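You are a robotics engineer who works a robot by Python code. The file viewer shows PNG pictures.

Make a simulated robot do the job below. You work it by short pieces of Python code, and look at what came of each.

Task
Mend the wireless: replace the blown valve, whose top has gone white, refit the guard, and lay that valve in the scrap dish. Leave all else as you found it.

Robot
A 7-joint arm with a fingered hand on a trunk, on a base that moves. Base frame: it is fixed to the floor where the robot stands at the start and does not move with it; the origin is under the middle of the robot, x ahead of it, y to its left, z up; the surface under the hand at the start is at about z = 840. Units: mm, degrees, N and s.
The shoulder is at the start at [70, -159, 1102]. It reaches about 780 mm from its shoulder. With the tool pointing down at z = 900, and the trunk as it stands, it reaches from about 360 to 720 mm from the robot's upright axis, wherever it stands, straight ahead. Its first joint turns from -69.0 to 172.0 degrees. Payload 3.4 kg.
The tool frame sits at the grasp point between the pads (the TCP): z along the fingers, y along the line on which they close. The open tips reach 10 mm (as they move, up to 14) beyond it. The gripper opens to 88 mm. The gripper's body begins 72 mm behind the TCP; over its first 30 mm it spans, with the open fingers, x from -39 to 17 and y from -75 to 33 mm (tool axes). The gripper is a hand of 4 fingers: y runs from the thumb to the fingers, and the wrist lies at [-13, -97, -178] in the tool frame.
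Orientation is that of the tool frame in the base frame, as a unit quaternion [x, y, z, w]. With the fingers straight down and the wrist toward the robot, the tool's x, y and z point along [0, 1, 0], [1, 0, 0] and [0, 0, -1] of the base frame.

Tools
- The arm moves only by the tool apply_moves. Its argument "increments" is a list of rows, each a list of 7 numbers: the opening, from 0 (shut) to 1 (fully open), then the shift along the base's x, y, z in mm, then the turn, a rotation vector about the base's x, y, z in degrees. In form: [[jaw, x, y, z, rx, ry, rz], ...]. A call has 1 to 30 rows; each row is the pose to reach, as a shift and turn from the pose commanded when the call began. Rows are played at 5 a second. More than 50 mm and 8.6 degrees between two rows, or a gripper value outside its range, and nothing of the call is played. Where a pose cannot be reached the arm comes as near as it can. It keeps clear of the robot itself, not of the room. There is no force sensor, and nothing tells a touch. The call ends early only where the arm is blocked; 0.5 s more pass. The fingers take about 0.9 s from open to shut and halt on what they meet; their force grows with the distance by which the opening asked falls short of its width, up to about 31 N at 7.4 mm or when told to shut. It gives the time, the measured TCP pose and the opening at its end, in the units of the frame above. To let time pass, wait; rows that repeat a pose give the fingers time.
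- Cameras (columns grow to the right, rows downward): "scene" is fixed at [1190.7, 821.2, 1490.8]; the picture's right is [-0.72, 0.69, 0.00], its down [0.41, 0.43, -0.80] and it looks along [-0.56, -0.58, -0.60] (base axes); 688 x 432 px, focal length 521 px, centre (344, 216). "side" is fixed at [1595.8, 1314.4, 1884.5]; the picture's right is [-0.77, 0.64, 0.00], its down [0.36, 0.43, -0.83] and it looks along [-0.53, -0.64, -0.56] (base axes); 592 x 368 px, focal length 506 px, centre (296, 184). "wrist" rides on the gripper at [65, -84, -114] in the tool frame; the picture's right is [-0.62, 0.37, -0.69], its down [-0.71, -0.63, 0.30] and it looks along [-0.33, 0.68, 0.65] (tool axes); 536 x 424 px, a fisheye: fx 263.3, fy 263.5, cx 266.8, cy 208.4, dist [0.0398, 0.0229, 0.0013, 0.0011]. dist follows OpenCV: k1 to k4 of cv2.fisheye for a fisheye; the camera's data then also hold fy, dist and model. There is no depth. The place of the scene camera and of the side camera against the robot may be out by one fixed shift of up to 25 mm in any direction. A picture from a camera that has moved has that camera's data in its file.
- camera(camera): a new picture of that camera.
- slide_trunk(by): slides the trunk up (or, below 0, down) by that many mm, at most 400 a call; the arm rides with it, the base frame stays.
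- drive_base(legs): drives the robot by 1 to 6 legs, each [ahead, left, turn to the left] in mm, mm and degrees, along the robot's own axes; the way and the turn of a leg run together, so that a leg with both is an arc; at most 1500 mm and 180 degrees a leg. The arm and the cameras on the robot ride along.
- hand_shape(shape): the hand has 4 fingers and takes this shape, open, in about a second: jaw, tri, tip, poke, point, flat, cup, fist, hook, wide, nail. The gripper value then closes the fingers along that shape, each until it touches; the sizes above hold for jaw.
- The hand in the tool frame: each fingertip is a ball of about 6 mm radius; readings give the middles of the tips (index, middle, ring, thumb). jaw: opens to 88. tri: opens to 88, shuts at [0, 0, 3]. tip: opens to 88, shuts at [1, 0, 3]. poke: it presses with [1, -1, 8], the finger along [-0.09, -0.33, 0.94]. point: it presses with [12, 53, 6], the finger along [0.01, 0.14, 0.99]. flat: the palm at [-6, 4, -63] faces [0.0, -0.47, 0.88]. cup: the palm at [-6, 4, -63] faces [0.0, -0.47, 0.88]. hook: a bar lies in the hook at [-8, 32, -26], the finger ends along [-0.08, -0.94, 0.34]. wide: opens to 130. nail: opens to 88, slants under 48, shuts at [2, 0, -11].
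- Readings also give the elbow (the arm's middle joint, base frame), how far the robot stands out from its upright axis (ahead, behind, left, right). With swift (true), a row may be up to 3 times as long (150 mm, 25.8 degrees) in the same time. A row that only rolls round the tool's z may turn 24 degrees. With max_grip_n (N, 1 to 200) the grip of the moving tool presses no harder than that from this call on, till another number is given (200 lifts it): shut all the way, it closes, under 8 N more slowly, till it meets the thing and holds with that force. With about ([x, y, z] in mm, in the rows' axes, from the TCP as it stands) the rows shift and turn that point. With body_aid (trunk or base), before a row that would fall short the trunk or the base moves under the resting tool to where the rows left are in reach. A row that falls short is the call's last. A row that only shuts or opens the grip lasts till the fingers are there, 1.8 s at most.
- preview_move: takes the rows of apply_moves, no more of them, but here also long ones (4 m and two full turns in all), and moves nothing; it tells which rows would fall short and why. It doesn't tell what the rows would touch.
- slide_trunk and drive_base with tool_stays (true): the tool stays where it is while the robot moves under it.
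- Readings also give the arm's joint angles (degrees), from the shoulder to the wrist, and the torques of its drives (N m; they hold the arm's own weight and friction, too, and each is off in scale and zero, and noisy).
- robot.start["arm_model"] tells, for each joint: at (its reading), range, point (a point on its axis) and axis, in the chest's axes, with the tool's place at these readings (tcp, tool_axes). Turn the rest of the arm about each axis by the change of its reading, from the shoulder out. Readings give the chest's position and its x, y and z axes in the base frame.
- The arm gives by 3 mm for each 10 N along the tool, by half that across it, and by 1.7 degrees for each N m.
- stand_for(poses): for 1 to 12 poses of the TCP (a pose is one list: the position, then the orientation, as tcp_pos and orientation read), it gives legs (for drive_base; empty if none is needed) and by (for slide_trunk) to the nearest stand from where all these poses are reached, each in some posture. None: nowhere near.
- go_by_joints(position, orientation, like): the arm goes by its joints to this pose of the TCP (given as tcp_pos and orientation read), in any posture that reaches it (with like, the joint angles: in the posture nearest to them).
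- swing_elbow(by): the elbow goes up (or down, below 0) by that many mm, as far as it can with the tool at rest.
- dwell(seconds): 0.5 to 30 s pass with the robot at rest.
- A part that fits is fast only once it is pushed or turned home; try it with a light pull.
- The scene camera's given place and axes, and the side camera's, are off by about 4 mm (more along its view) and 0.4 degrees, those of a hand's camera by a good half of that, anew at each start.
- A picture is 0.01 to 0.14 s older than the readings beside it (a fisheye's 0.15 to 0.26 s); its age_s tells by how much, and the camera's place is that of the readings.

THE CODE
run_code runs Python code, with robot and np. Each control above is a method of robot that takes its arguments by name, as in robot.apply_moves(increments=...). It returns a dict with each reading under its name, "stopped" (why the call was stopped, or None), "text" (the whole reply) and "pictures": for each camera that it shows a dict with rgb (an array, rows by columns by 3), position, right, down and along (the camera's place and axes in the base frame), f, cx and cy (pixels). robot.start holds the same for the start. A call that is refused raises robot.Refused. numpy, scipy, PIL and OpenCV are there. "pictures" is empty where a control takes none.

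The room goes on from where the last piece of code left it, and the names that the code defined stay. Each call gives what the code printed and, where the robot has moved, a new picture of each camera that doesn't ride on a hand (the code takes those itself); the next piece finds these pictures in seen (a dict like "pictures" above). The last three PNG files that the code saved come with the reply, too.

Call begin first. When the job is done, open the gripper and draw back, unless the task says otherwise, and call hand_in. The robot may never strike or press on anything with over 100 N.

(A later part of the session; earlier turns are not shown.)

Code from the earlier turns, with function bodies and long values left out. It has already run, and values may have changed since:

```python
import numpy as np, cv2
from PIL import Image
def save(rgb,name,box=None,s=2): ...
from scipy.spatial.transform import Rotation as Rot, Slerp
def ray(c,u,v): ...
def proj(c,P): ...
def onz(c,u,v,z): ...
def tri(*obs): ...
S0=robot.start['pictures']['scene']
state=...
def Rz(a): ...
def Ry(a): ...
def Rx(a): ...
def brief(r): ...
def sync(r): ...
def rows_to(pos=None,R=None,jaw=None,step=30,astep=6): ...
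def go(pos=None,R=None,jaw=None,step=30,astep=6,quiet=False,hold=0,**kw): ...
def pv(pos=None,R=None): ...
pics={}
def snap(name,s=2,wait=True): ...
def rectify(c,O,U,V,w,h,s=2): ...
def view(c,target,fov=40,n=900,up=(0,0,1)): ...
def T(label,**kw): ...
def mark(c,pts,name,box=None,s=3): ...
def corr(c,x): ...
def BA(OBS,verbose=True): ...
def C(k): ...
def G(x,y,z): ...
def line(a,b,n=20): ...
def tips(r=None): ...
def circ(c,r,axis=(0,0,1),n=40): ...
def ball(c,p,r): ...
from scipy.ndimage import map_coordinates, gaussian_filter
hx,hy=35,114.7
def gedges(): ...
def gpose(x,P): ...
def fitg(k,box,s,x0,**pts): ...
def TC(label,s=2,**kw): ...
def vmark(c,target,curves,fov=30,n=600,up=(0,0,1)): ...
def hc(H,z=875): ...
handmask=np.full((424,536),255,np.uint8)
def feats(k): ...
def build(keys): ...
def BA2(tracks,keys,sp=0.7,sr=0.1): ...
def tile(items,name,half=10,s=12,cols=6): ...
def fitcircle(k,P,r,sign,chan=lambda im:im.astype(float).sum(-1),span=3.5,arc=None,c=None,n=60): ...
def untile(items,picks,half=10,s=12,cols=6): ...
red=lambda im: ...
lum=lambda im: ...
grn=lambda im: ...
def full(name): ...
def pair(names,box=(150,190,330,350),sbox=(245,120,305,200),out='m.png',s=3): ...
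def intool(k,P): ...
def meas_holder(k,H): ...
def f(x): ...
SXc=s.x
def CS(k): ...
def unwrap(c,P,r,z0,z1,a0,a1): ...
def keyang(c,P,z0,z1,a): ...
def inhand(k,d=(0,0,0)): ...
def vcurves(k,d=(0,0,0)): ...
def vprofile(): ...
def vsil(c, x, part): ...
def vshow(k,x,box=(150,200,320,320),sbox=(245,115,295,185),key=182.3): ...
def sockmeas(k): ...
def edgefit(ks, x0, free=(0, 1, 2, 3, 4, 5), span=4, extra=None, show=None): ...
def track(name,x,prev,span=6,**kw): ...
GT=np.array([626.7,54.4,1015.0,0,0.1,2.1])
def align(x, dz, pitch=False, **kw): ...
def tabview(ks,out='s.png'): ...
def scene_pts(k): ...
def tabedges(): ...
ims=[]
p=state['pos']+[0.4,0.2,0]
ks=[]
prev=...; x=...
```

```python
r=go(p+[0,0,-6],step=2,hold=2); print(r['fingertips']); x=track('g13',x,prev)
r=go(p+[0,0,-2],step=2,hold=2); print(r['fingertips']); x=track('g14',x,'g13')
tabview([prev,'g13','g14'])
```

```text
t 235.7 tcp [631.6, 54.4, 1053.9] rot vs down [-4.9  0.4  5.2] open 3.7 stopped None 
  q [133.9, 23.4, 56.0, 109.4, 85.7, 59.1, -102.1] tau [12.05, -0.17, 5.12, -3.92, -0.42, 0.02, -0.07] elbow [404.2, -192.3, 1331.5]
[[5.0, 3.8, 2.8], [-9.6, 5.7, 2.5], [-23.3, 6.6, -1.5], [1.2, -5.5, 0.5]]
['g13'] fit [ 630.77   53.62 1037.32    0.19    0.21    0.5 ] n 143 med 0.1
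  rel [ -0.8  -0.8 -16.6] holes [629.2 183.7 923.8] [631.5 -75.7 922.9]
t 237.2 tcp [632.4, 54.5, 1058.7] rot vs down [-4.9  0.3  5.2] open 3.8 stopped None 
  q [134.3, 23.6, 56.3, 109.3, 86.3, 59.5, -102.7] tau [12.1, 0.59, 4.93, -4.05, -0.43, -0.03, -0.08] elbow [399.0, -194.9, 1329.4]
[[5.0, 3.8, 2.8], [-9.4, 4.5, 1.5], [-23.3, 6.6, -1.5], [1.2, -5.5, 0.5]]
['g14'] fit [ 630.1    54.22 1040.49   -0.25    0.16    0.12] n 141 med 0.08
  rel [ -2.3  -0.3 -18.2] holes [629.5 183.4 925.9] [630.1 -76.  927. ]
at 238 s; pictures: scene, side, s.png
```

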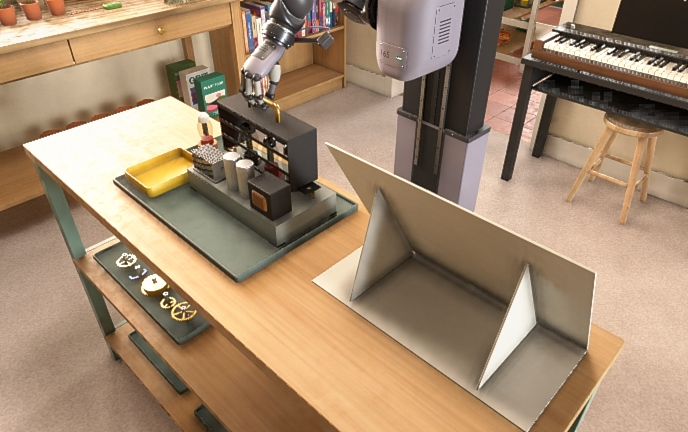

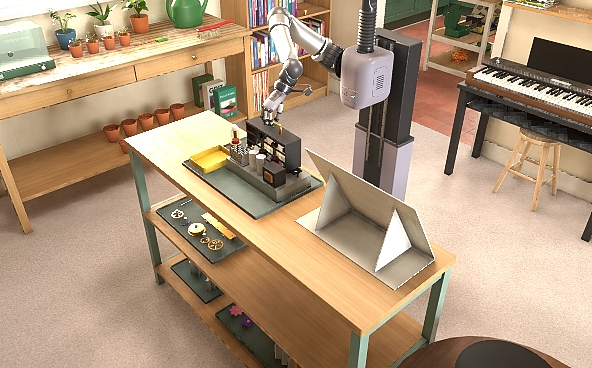

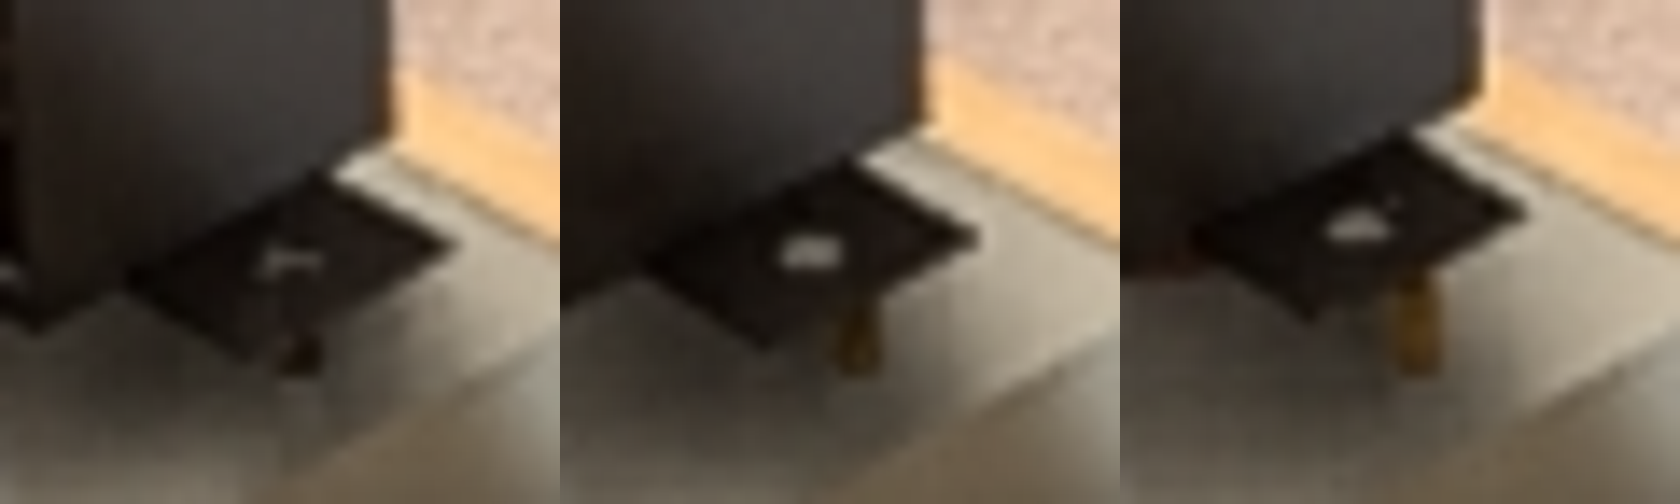

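```python
robot.dwell(seconds=1.5); x=track('g15',x,'g14')
align(x,22,step=2,astep=1,hold=2,quiet=True); x=track('g16',x,'g15')
robot.dwell(seconds=1.5); x=track('g17',x,'g16')
tabview(['g15','g16','g17'])
print('target',gpose(GT,[0,129.7,-114]),gpose(GT,[0,-129.7,-114]))
```

```text
['g15'] fit [ 630.08   53.51 1040.8    -1.43    0.24    1.21] n 143 med 0.07
  rel [ -2.3  -1.  -17.9] holes [626.9 180.3 923.6] [632.4 -79.  930.1]
  move [-3.1  0.5 -3.8] [1.4 0.  0.9]
['g16'] fit [ 626.62   52.9  1038.54   -0.33    0.16    1.86] n 144 med 0.09
  rel [ -0.6  -0.8 -15.5] holes [622.1 181.9 923.8] [630.5 -77.4 925.3]
['g17'] fit [ 626.67   52.52 1038.61   -1.02   -0.48    1.61] n 145 med 0.09
  rel [ -0.5  -1.2 -15.4] holes [624.  180.1 922.3] [631.3 -79.1 927. ]
target [621.7 184.  901. ] [631.3 -75.2 901. ]
at 243 s; pictures: scene, side, s.png
```

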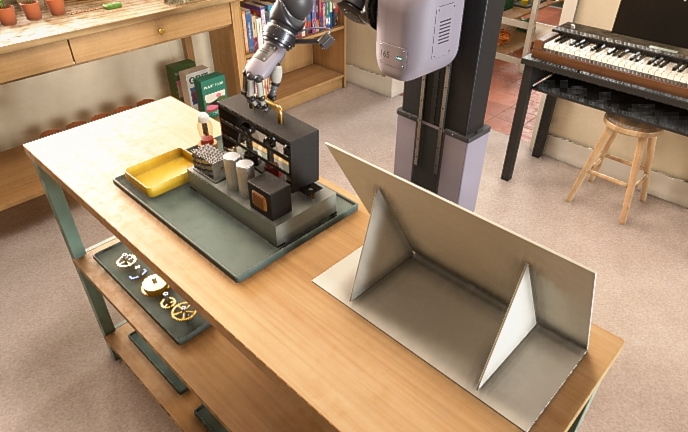

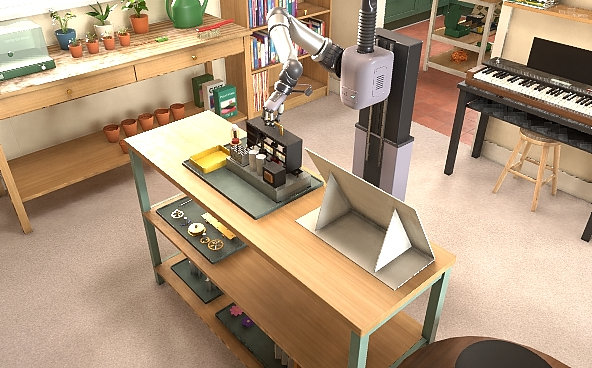

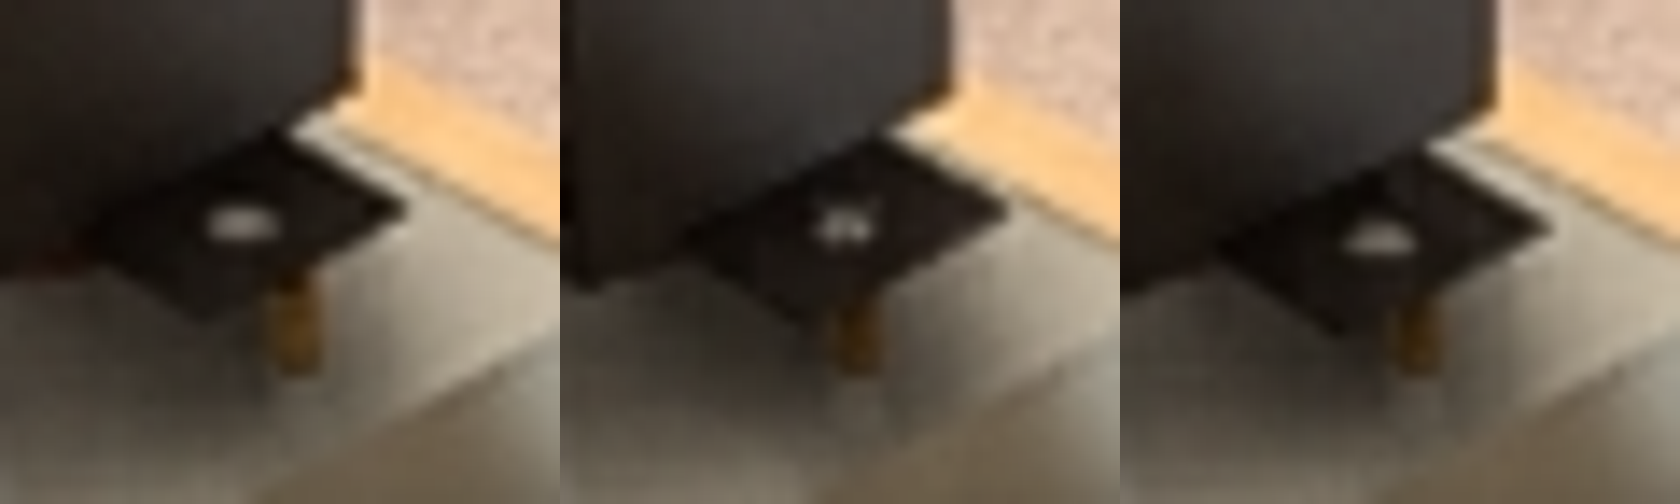

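```python
prev='g17'
for i in range(4):
    robot.dwell(seconds=2); n='gw%d'%i; x=track(n,x,prev,span=4); prev=n
r=robot.dwell(seconds=0.5); print(r['fingertips'],r['opening'])
tabview(['gw1','gw2','gw3'])
```

```text
['gw0'] fit [ 626.65   52.38 1038.69   -0.96   -0.33    1.65] n 145 med 0.03
  rel [ -0.5  -1.3 -15.3] holes [623.6 180.1 922.5] [631.1 -79.2 926.9]
['gw1'] fit [ 626.74   49.39 1041.41    0.05    0.44    3.91] n 128 med 0.2
  rel [ -0.5  -4.3 -12.6] holes [617.  178.9 927.6] [634.7 -79.9 927.3]
['gw2'] fit [ 626.81   50.14 1040.04   -0.46   -0.61    3.07] n 137 med 0.19
  rel [ -0.4  -3.6 -14. ] holes [621.1 178.8 925. ] [635.  -80.2 927.1]
['gw3'] fit [ 626.57   51.75 1038.42   -1.61   -0.95    2.88] n 138 med 0.02
  rel [ -0.6  -2.  -15.6] holes [622.1 178.1 920.8] [635.  -80.9 928.2]
[[3.9, 3.5, 3.6], [-7.9, 1.4, 1.2], [-21.9, 5.4, -1.2], [-0.3, -6.0, 1.5]] 1.3
at 254 s; pictures: scene, side, s.png
```

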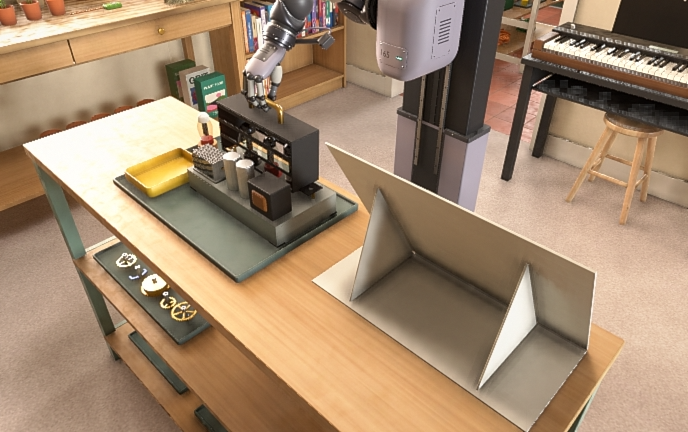

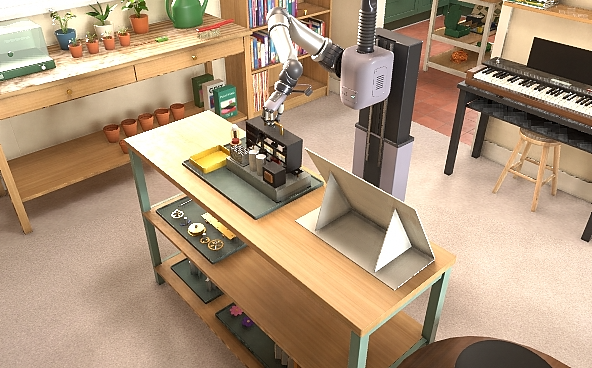

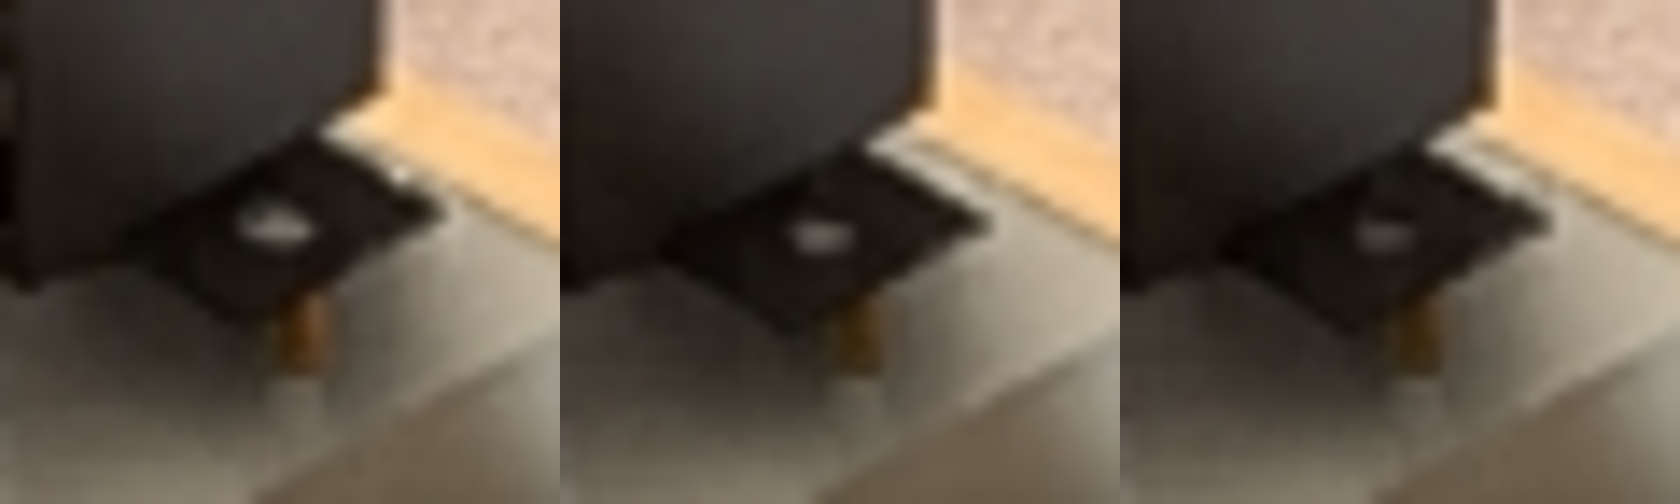

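```python
_ef=edgefit
def edgefit2(ks,x0,span=5,**kw):
    import io,contextlib
    x=x0
    with contextlib.redirect_stdout(io.StringIO()):
        for i in range(2): x=_ef(ks,x,span=span,**kw)
    return _ef(ks,x,span=3,**kw)
edgefit=edgefit2
for i in range(4,8):
    r=robot.dwell(seconds=2.5); n='gw%d'%i; x=track(n,x,prev,span=6); prev=n; print(r['opening'],r['fingertips'])
tabview(['gw5','gw6','gw7'])
mark(C(prev),[gpose(x,e) for e in gedges()],'m.png',(0,60,380,424),3);
```

```text
['gw4'] fit [ 626.6    51.83 1038.37   -1.64   -0.94    2.86] n 137 med 0.02
  rel [ -0.6  -1.9 -15.6] holes [622.1 178.1 920.7] [635.  -80.9 928.2]
1.3 [[3.9, 3.5, 3.6], [-7.9, 1.4, 1.2], [-21.9, 5.4, -1.2], [-0.3, -6.0, 1.5]]
['gw5'] fit [ 626.55   51.77 1038.56   -0.46   -1.72    1.81] n 143 med 0.01
  rel [ -0.6  -1.9 -15.4] holes [625.9 180.5 923.5] [634.1 -78.7 925.7]
1.4 [[2.7, 3.8, 3.1], [-7.9, 1.4, 1.2], [-21.9, 5.4, -1.2], [-0.3, -6.0, 1.5]]
['gw6'] fit [ 619.81   46.59 1042.95    2.85   -6.87    5.09] n 76 med 0.21
  rel [ -7.4  -7.1 -11.1] holes [621.3 181.9 935.6] [645.  -76.2 924.2]
0.8 [[3.5, 2.3, 2.7], [-7.9, 1.4, 1.2], [-22.9, 6.5, -1.0], [-0.3, -6.0, 1.5]]
['gw7'] fit [ 620.18   46.94 1042.63    2.85   -6.79    5.14] n 82 med 0.26
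  rel [ -7.   -6.8 -11.4] holes [621.4 182.2 935.3] [645.4 -75.8 923.8]
0.8 [[3.5, 2.3, 2.7], [-7.9, 1.4, 1.2], [-22.9, 6.5, -1.0], [-0.3, -6.0, 1.5]]
at 266 s; pictures: scene, side, s.png, m.png
```

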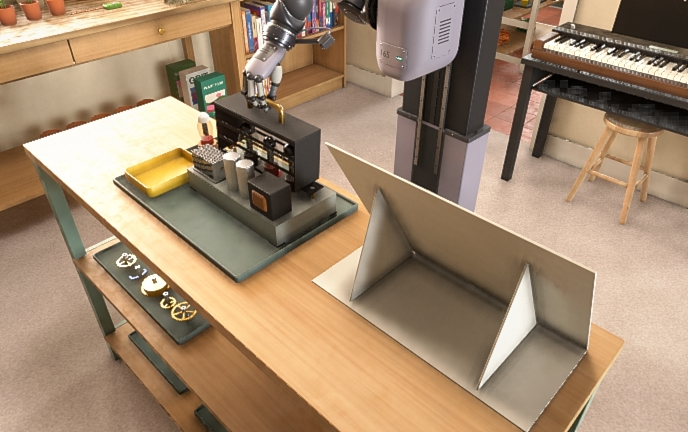

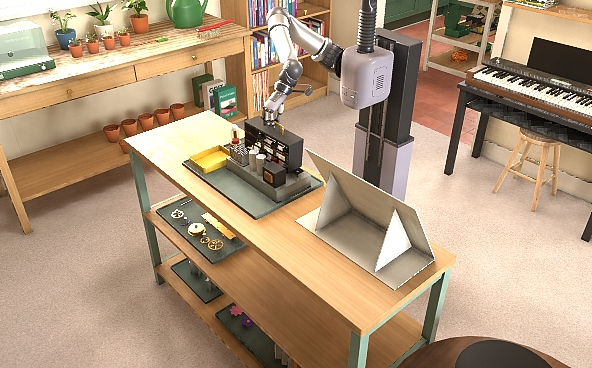

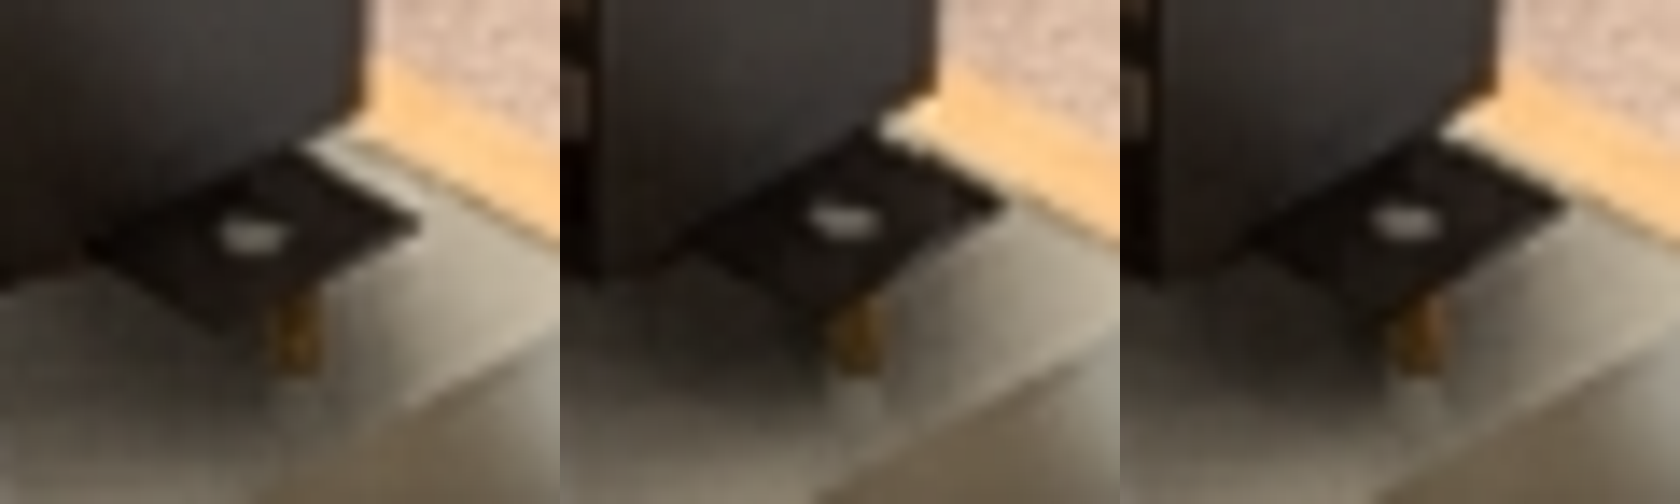

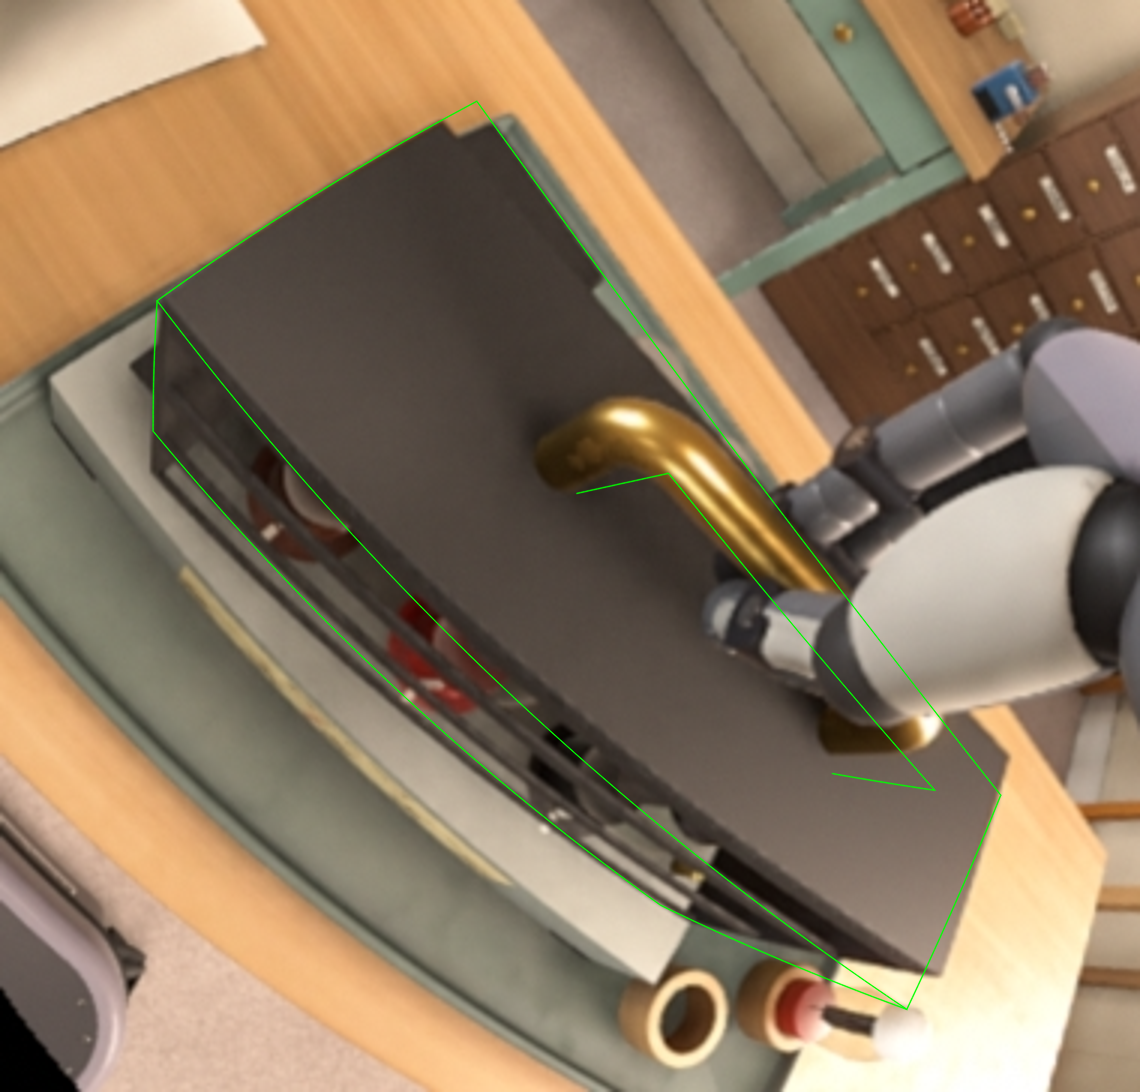

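```python
x=fitg('gw7',(0,60),3,x,FL=(158,300),BL=(441,121),BR=(1009,759),FR=(942,977),FLb=(153,470))
x=edgefit(['gw7'],x,span=3); print(gpose(x,[0,129.7,-114]),gpose(x,[0,-129.7,-114]))
align(x,22,step=2,astep=1,hold=1,quiet=True)
r=go(hold=4,max_grip_n=200); print(r['fingertips'])
x=track('g20',x,'gw7',span=6)
mark(C('g20'),[gpose(x,e) for e in gedges()],'m.png',(0,60,380,424),3);
```

```text
fit [ 626.8   51.7 1038.8   -2.4   -2.4    6.7] res [ 0.5  0.1 -0.2 -0.5  0.5 -0.3 -0.7  0.3 -0.2  0.4]
['gw7'] fit [ 627.45   51.9  1038.75   -2.34   -1.52    6.48] n 134 med 0.03
[616.2 176.2 919.4] [645.3 -81.3 930.4]
  move [-3.5  1.8 -1.7] [ 2.4  0.2 -4.4]
t 268.6 tcp [623.6, 55.8, 1053.9] rot vs down [-0.6  0.3  1.9] open 0.0 stopped None 
  q [134.3, 25.0, 56.1, 112.0, 84.8, 58.4, -95.8] tau [11.27, 0.16, 4.79, -3.55, -0.52, -0.01, -0.07] elbow [400.3, -202.2, 1327.0]
[[4.9, 1.8, 2.4], [-10.3, -1.3, 0.2], [-23.5, 3.7, -1.3], [-0.1, -3.0, 0.9]]
['g20'] fit [ 626.88   59.17 1044.11   -1.46    1.48    3.49] n 80 med 0.39
  rel [ 3.3  3.4 -9.8] holes [616.1 185.6 927. ] [632.  -73.2 933.4]
at 269 s; pictures: scene, side, m.png
```

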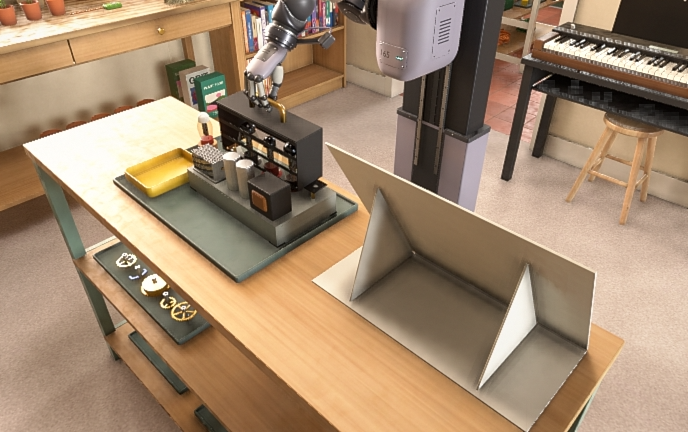

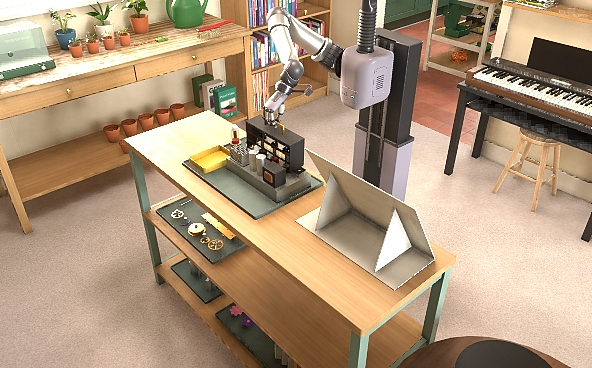

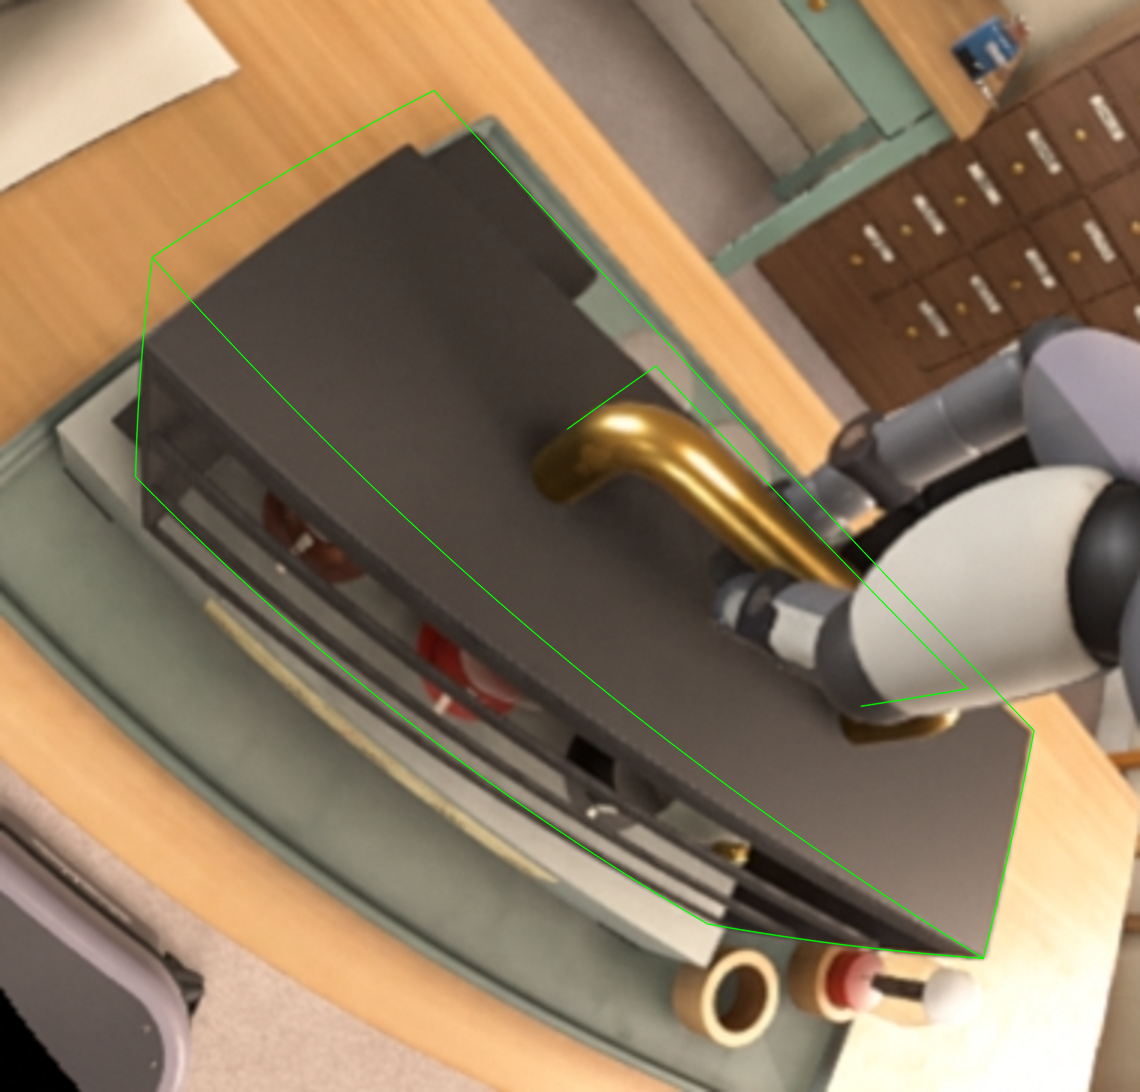

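```python
x=fitg('g20',(0,60),3,x,FL=(141,338),BL=(411,143),BR=(1033,731),FR=(985,959),FLb=(143,525))
x=edgefit(['g20'],x,span=3); print(gpose(x,[0,129.7,-114]),gpose(x,[0,-129.7,-114]))
EE=[line([hx,-hy+4,0],[hx,hy-4,0],50),line([-hx+4,hy,0],[hx-4,hy,0],25),line([-hx+4,-hy,0],[hx-4,-hy,0],25),line([-hx,-hy,-4],[-hx,-hy,-110],25),line([-hx,hy,-4],[-hx,hy,-110],15),line([-hx,-hy+4,-114],[-hx,hy-4,-114],40)]
def escore(c,g,x):
    s=0;cen=proj(c,gpose(x,[0,0,-40]))
    for e in EE:
        uv=proj(c,gpose(x,e)); t=np.gradient(uv,axis=0); t/=np.linalg.norm(t,axis=1)[:,None]; n=np.stack([-t[:,1],t[:,0]],1)
        if ((uv-cen)*n).sum()<0: n=-n
        a=uv+2*n;b=uv-2*n; ui=np.clip(np.round(uv).astype(int),0,[535,423]); m=handmask[ui[:,1],ui[:,0]]>0
        d=map_coordinates(g,[a[:,1],a[:,0]],order=1,mode='nearest')-map_coordinates(g,[b[:,1],b[:,0]],order=1,mode='nearest')
        s+=np.clip(d[m],-0.2,0.6).sum()
    return s
def robustfit(k,x0):
    c=C(k); g=gaussian_filter(np.log(lum(c['rgb'])+15),1.2); bar=gpose(x0,[0,0,29]); best=[]
    for dy in np.arange(-8,8.1,1.0):
        for dr in [-3,-1.5,0,1.5,3]:
            xx=x0.copy(); R=Rot.from_rotvec([dr,0,dy],degrees=True)*Rot.from_rotvec(x0[3:],degrees=True); xx[3:]=R.as_rotvec(degrees=True); xx[:3]=bar-R.apply([0,0,29])
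            best.append((escore(c,g,xx),xx))
    best.sort(key=lambda a:-a[0])
    return edgefit2([k],best[0][1],span=5)
def track(name,x,prev,**kw):
    full(name); a=pics[prev];b=pics[name]; dR=b['R']*a['R'].inv()
    x=x.copy(); x[:3]=b['tcp']+dR.apply(x[:3]-a['tcp']); x[3:]=(dR*Rot.from_rotvec(x[3:],degrees=True)).as_rotvec(degrees=True)
    x=robustfit(name,x); print('  rel',x[:3]-b['tcp'],'holes',gpose(x,[0,129.7,-114]),gpose(x,[0,-129.7,-114])); return x
align(x,23,step=2,astep=1.5,hold=2)
x=track('g21',x,'g20')
robot.dwell(seconds=2); x=track('g22',x,'g21')
mark(C('g22'),[gpose(x,e) for e in gedges()],'m.png',(0,60,380,424),3);
```

```text
fit [ 624.5   53.5 1038.2   -2.9    1.1    5.7] res [ 0.5  0.2 -0.7 -0.6 -0.3  0.6  0.4 -0.2  0.1 -0. ]
['g20'] fit [ 624.54   53.24 1038.03   -2.63    1.29    5.81] n 132 med 0.01
[609.1 176.8 918.4] [635.4 -81.  930. ]
  move [5.  0.6 0. ] [ 2.6  0.2 -3.7]
t 270.4 tcp [629.5, 57.2, 1052.4] rot vs down [ 1.5  0.5 -2.1] open 0.0 stopped None 
  q [133.9, 24.8, 55.9, 111.1, 85.0, 58.7, -92.0] tau [12.14, 0.55, 4.83, -3.37, -0.56, 0.0, -0.02] elbow [400.8, -203.3, 1326.0]
['g21'] fit [ 626.81   52.89 1039.21   -2.67    0.64    2.65] n 130 med 0.01
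  rel [ -2.7  -4.3 -13.2] holes [619.6 177.  919.3] [631.7 -81.9 931.4]
['g22'] fit [ 626.83   53.17 1039.11   -2.81    0.59    2.03] n 128 med 0.02
  rel [ -2.7  -4.  -13.3] holes [621.1 177.  918.9] [630.4 -81.9 931.6]
at 273 s; pictures: scene, side, m.png
```

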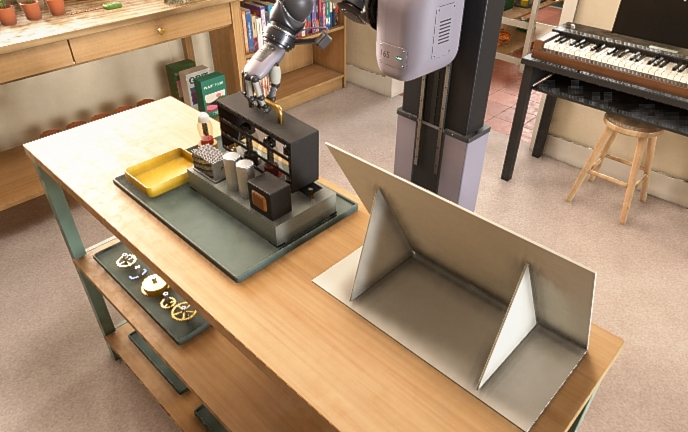

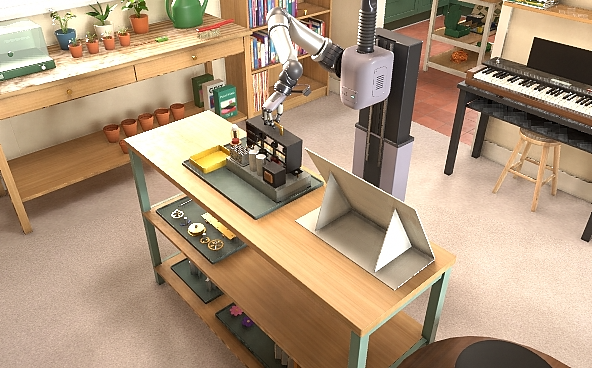

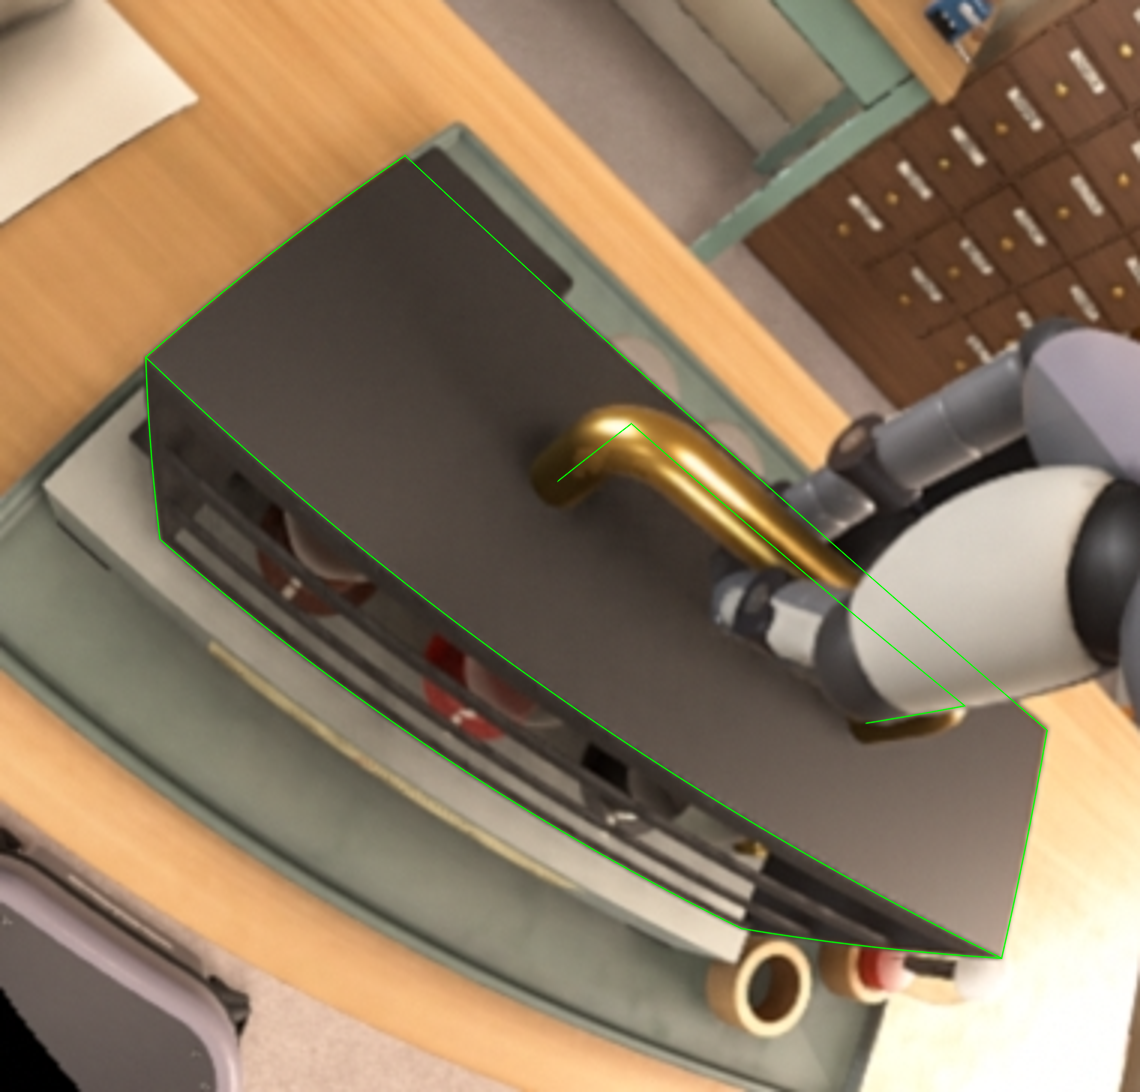

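```python
TL=np.array([621.7,183.8,901]);TR=np.array([631.3,-75.4,901])
def holes(x): return gpose(x,[0,129.7,-114]),gpose(x,[0,-129.7,-114])
def steer(x,dz,gain=1.0,**kw):
    L,R_=holes(x); e=((TL-L)+(TR-R_))/2; e[2]=0
    dyaw=np.degrees(((TR-R_)[0]-(TL-L)[0])/259.4)
    print('  steer',e,round(dyaw,2)); return go(state['pos']+gain*e+[0,0,dz],Rz(gain*dyaw)*state['R'],step=2,astep=0.7,quiet=True,**kw)
steer(x,0,hold=3); x=track('g23',x,'g22')
steer(x,0,gain=0.8,hold=2); x=track('g24',x,'g23')
L,R_=holes(x)
if np.hypot(*(L-TL)[:2])<1.8:
    r=go(state['pos']+[0,0,-7],step=2,hold=1); x=track('g25',x,'g24'); prev='g25'
else: prev='g24'
tabview(['g23','g24',prev])
```

```text
steer [0.7 6.6 0. ] 0.08
['g23'] fit [ 628.24   60.72 1039.35   -3.38    0.4     2.58] n 131 med 0.01
  rel [ -1.7  -3.1 -13.6] holes [621.7 183.3 917.9] [633.5 -75.4 933.2]
  steer [-1.1  0.2  0. ] -0.47
['g24'] fit [ 628.54   59.04 1039.25   -3.44    0.29    2.54] n 131 med 0.0
  rel [ -0.5  -4.5 -14. ] holes [622.4 181.5 917.7] [633.9 -77.2 933.2]
at 277 s; pictures: scene, side, s.png
```

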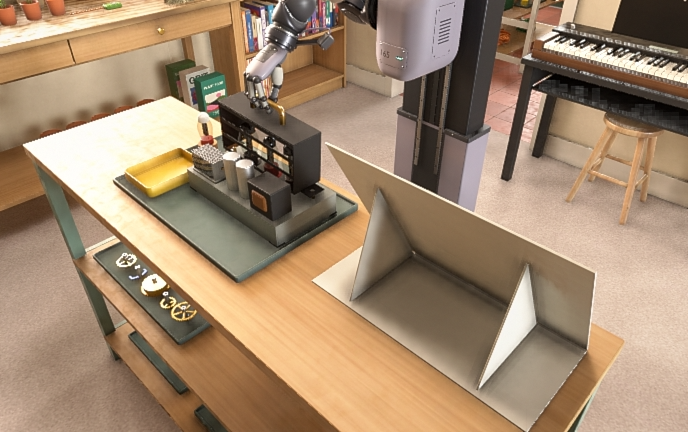

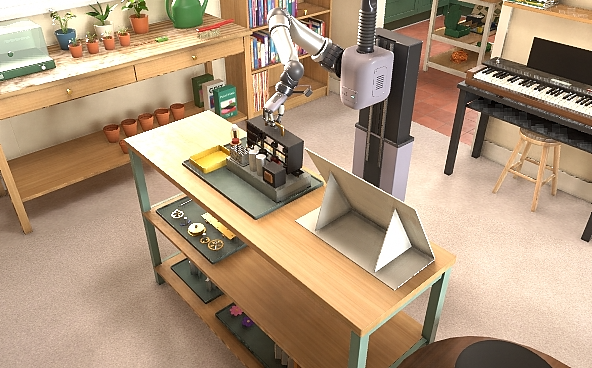

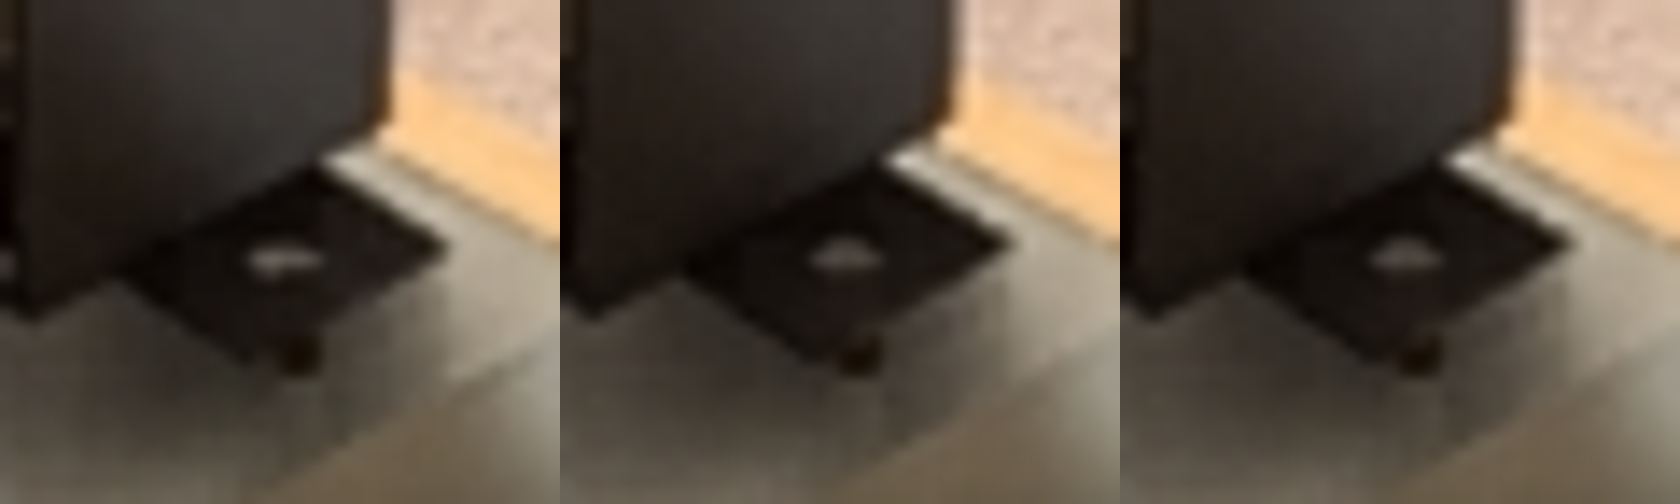

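```python
go(state['pos']+[-0.9,1.5,0],Rz(-0.2)*state['R'],hold=2,quiet=True); x=track('g25',x,'g24')
r=go(state['pos']+[0,0,-6],step=1.5,hold=1); x=track('g26',x,'g25')
tabview(['g_4','g25','g26'])
```

```text
['g25'] fit [ 627.79   62.84 1039.09   -3.38    0.46    2.74] n 126 med 0.01
  rel [ -0.6  -3.  -14.5] holes [620.8 185.4 917.7] [633.3 -73.2 932.9]
t 279.4 tcp [628.4, 66.6, 1048.5] rot vs down [ 1.5  0.6 -2.7] open 0.0 stopped None 
  q [133.2, 22.8, 56.1, 110.3, 84.7, 58.8, -90.0] tau [11.32, -0.13, 4.74, -3.81, -0.49, -0.04, -0.05] elbow [404.4, -191.6, 1327.1]
['g26'] fit [ 627.44   62.29 1034.09   -3.47    0.27    1.93] n 127 med 0.02
  rel [ -1.   -4.3 -14.4] holes [622.6 184.8 912.5] [631.4 -74.  928.1]
at 280 s; pictures: scene, side, s.png
```

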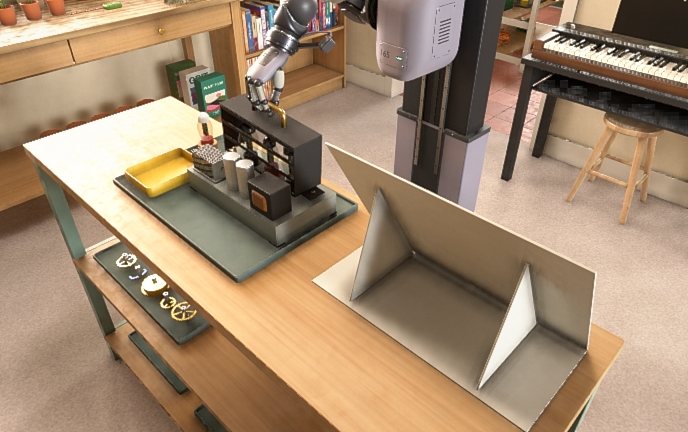

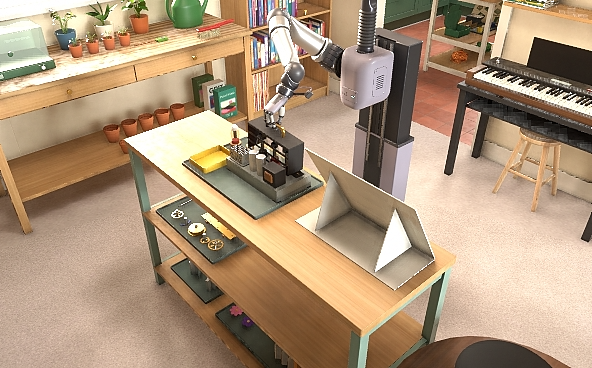

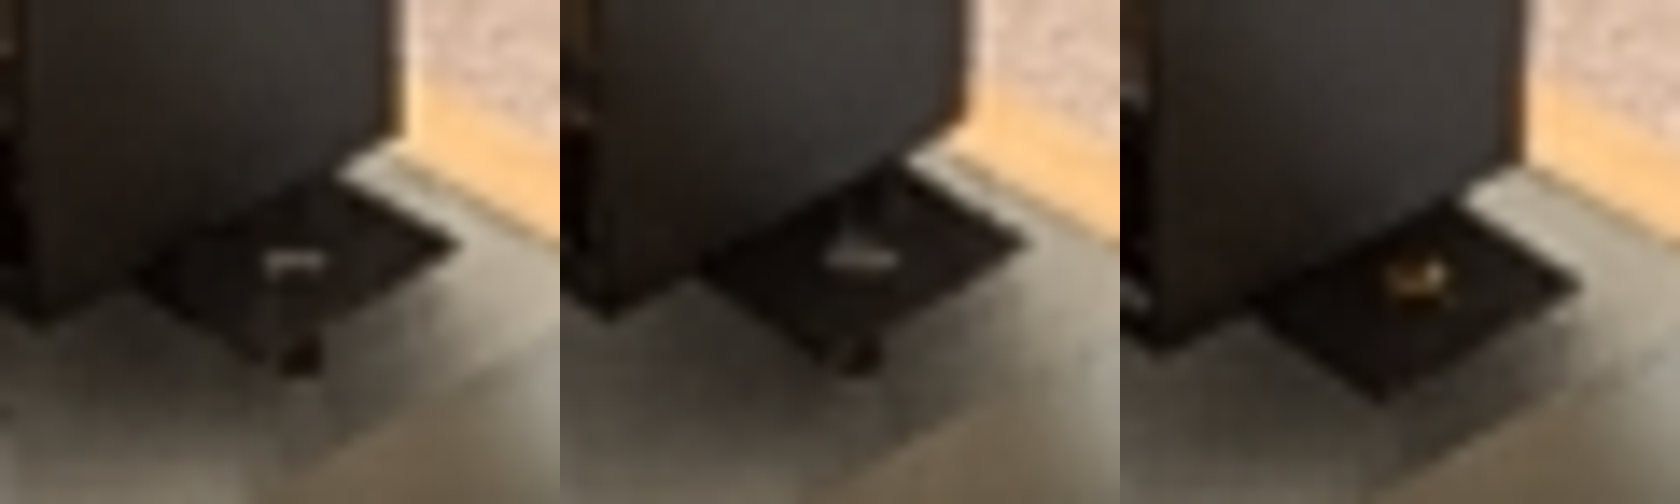

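```python
prev='g26'
for i,d in enumerate([[0,-0.8,-6],[0,-0.8,-5],[0,-2,-2.5]]):
    r=go(state['pos']+d,step=1.5,hold=1,quiet=True); print(r['tcp_pos'],r['joint torques']); n='g3%d'%i; x=track(n,x,prev); prev=n
tabview(['S0','g31','g32'])
mark(C(prev),[gpose(x,e) for e in gedges()],'m.png',(0,60,380,424),3);
```

```text
[628.5, 65.2, 1041.3] [11.26, 0.86, 4.64, -3.99, -0.56, -0.12, -0.04]
['g30'] fit [ 627.81   61.94 1026.77   -3.16    0.36    1.88] n 131 med 0.02
  rel [ -0.7  -3.3 -14.5] holes [622.9 185.1 905.8] [631.5 -73.8 920.1]
[627.4, 62.6, 1037.1] [11.66, 0.8, 4.56, -3.37, -0.55, -0.09, 0.01]
['g31'] fit [ 626.32   59.25 1022.69   -2.92    0.15    2.1 ] n 125 med 0.01
  rel [ -1.1  -3.3 -14.4] holes [621.4 182.9 902.2] [630.9 -76.  915.4]
[627.8, 61.2, 1033.5] [11.18, 0.64, 4.32, -3.2, -0.54, -0.06, 0.0]
['g32'] fit [ 625.97   59.34 1019.52   -1.66   -0.13    2.13] n 126 med 0.02
  rel [ -1.8  -1.9 -14. ] holes [621.5 185.6 901.8] [631.1 -73.5 909.3]
at 285 s; pictures: scene, side, s.png, m.png
```

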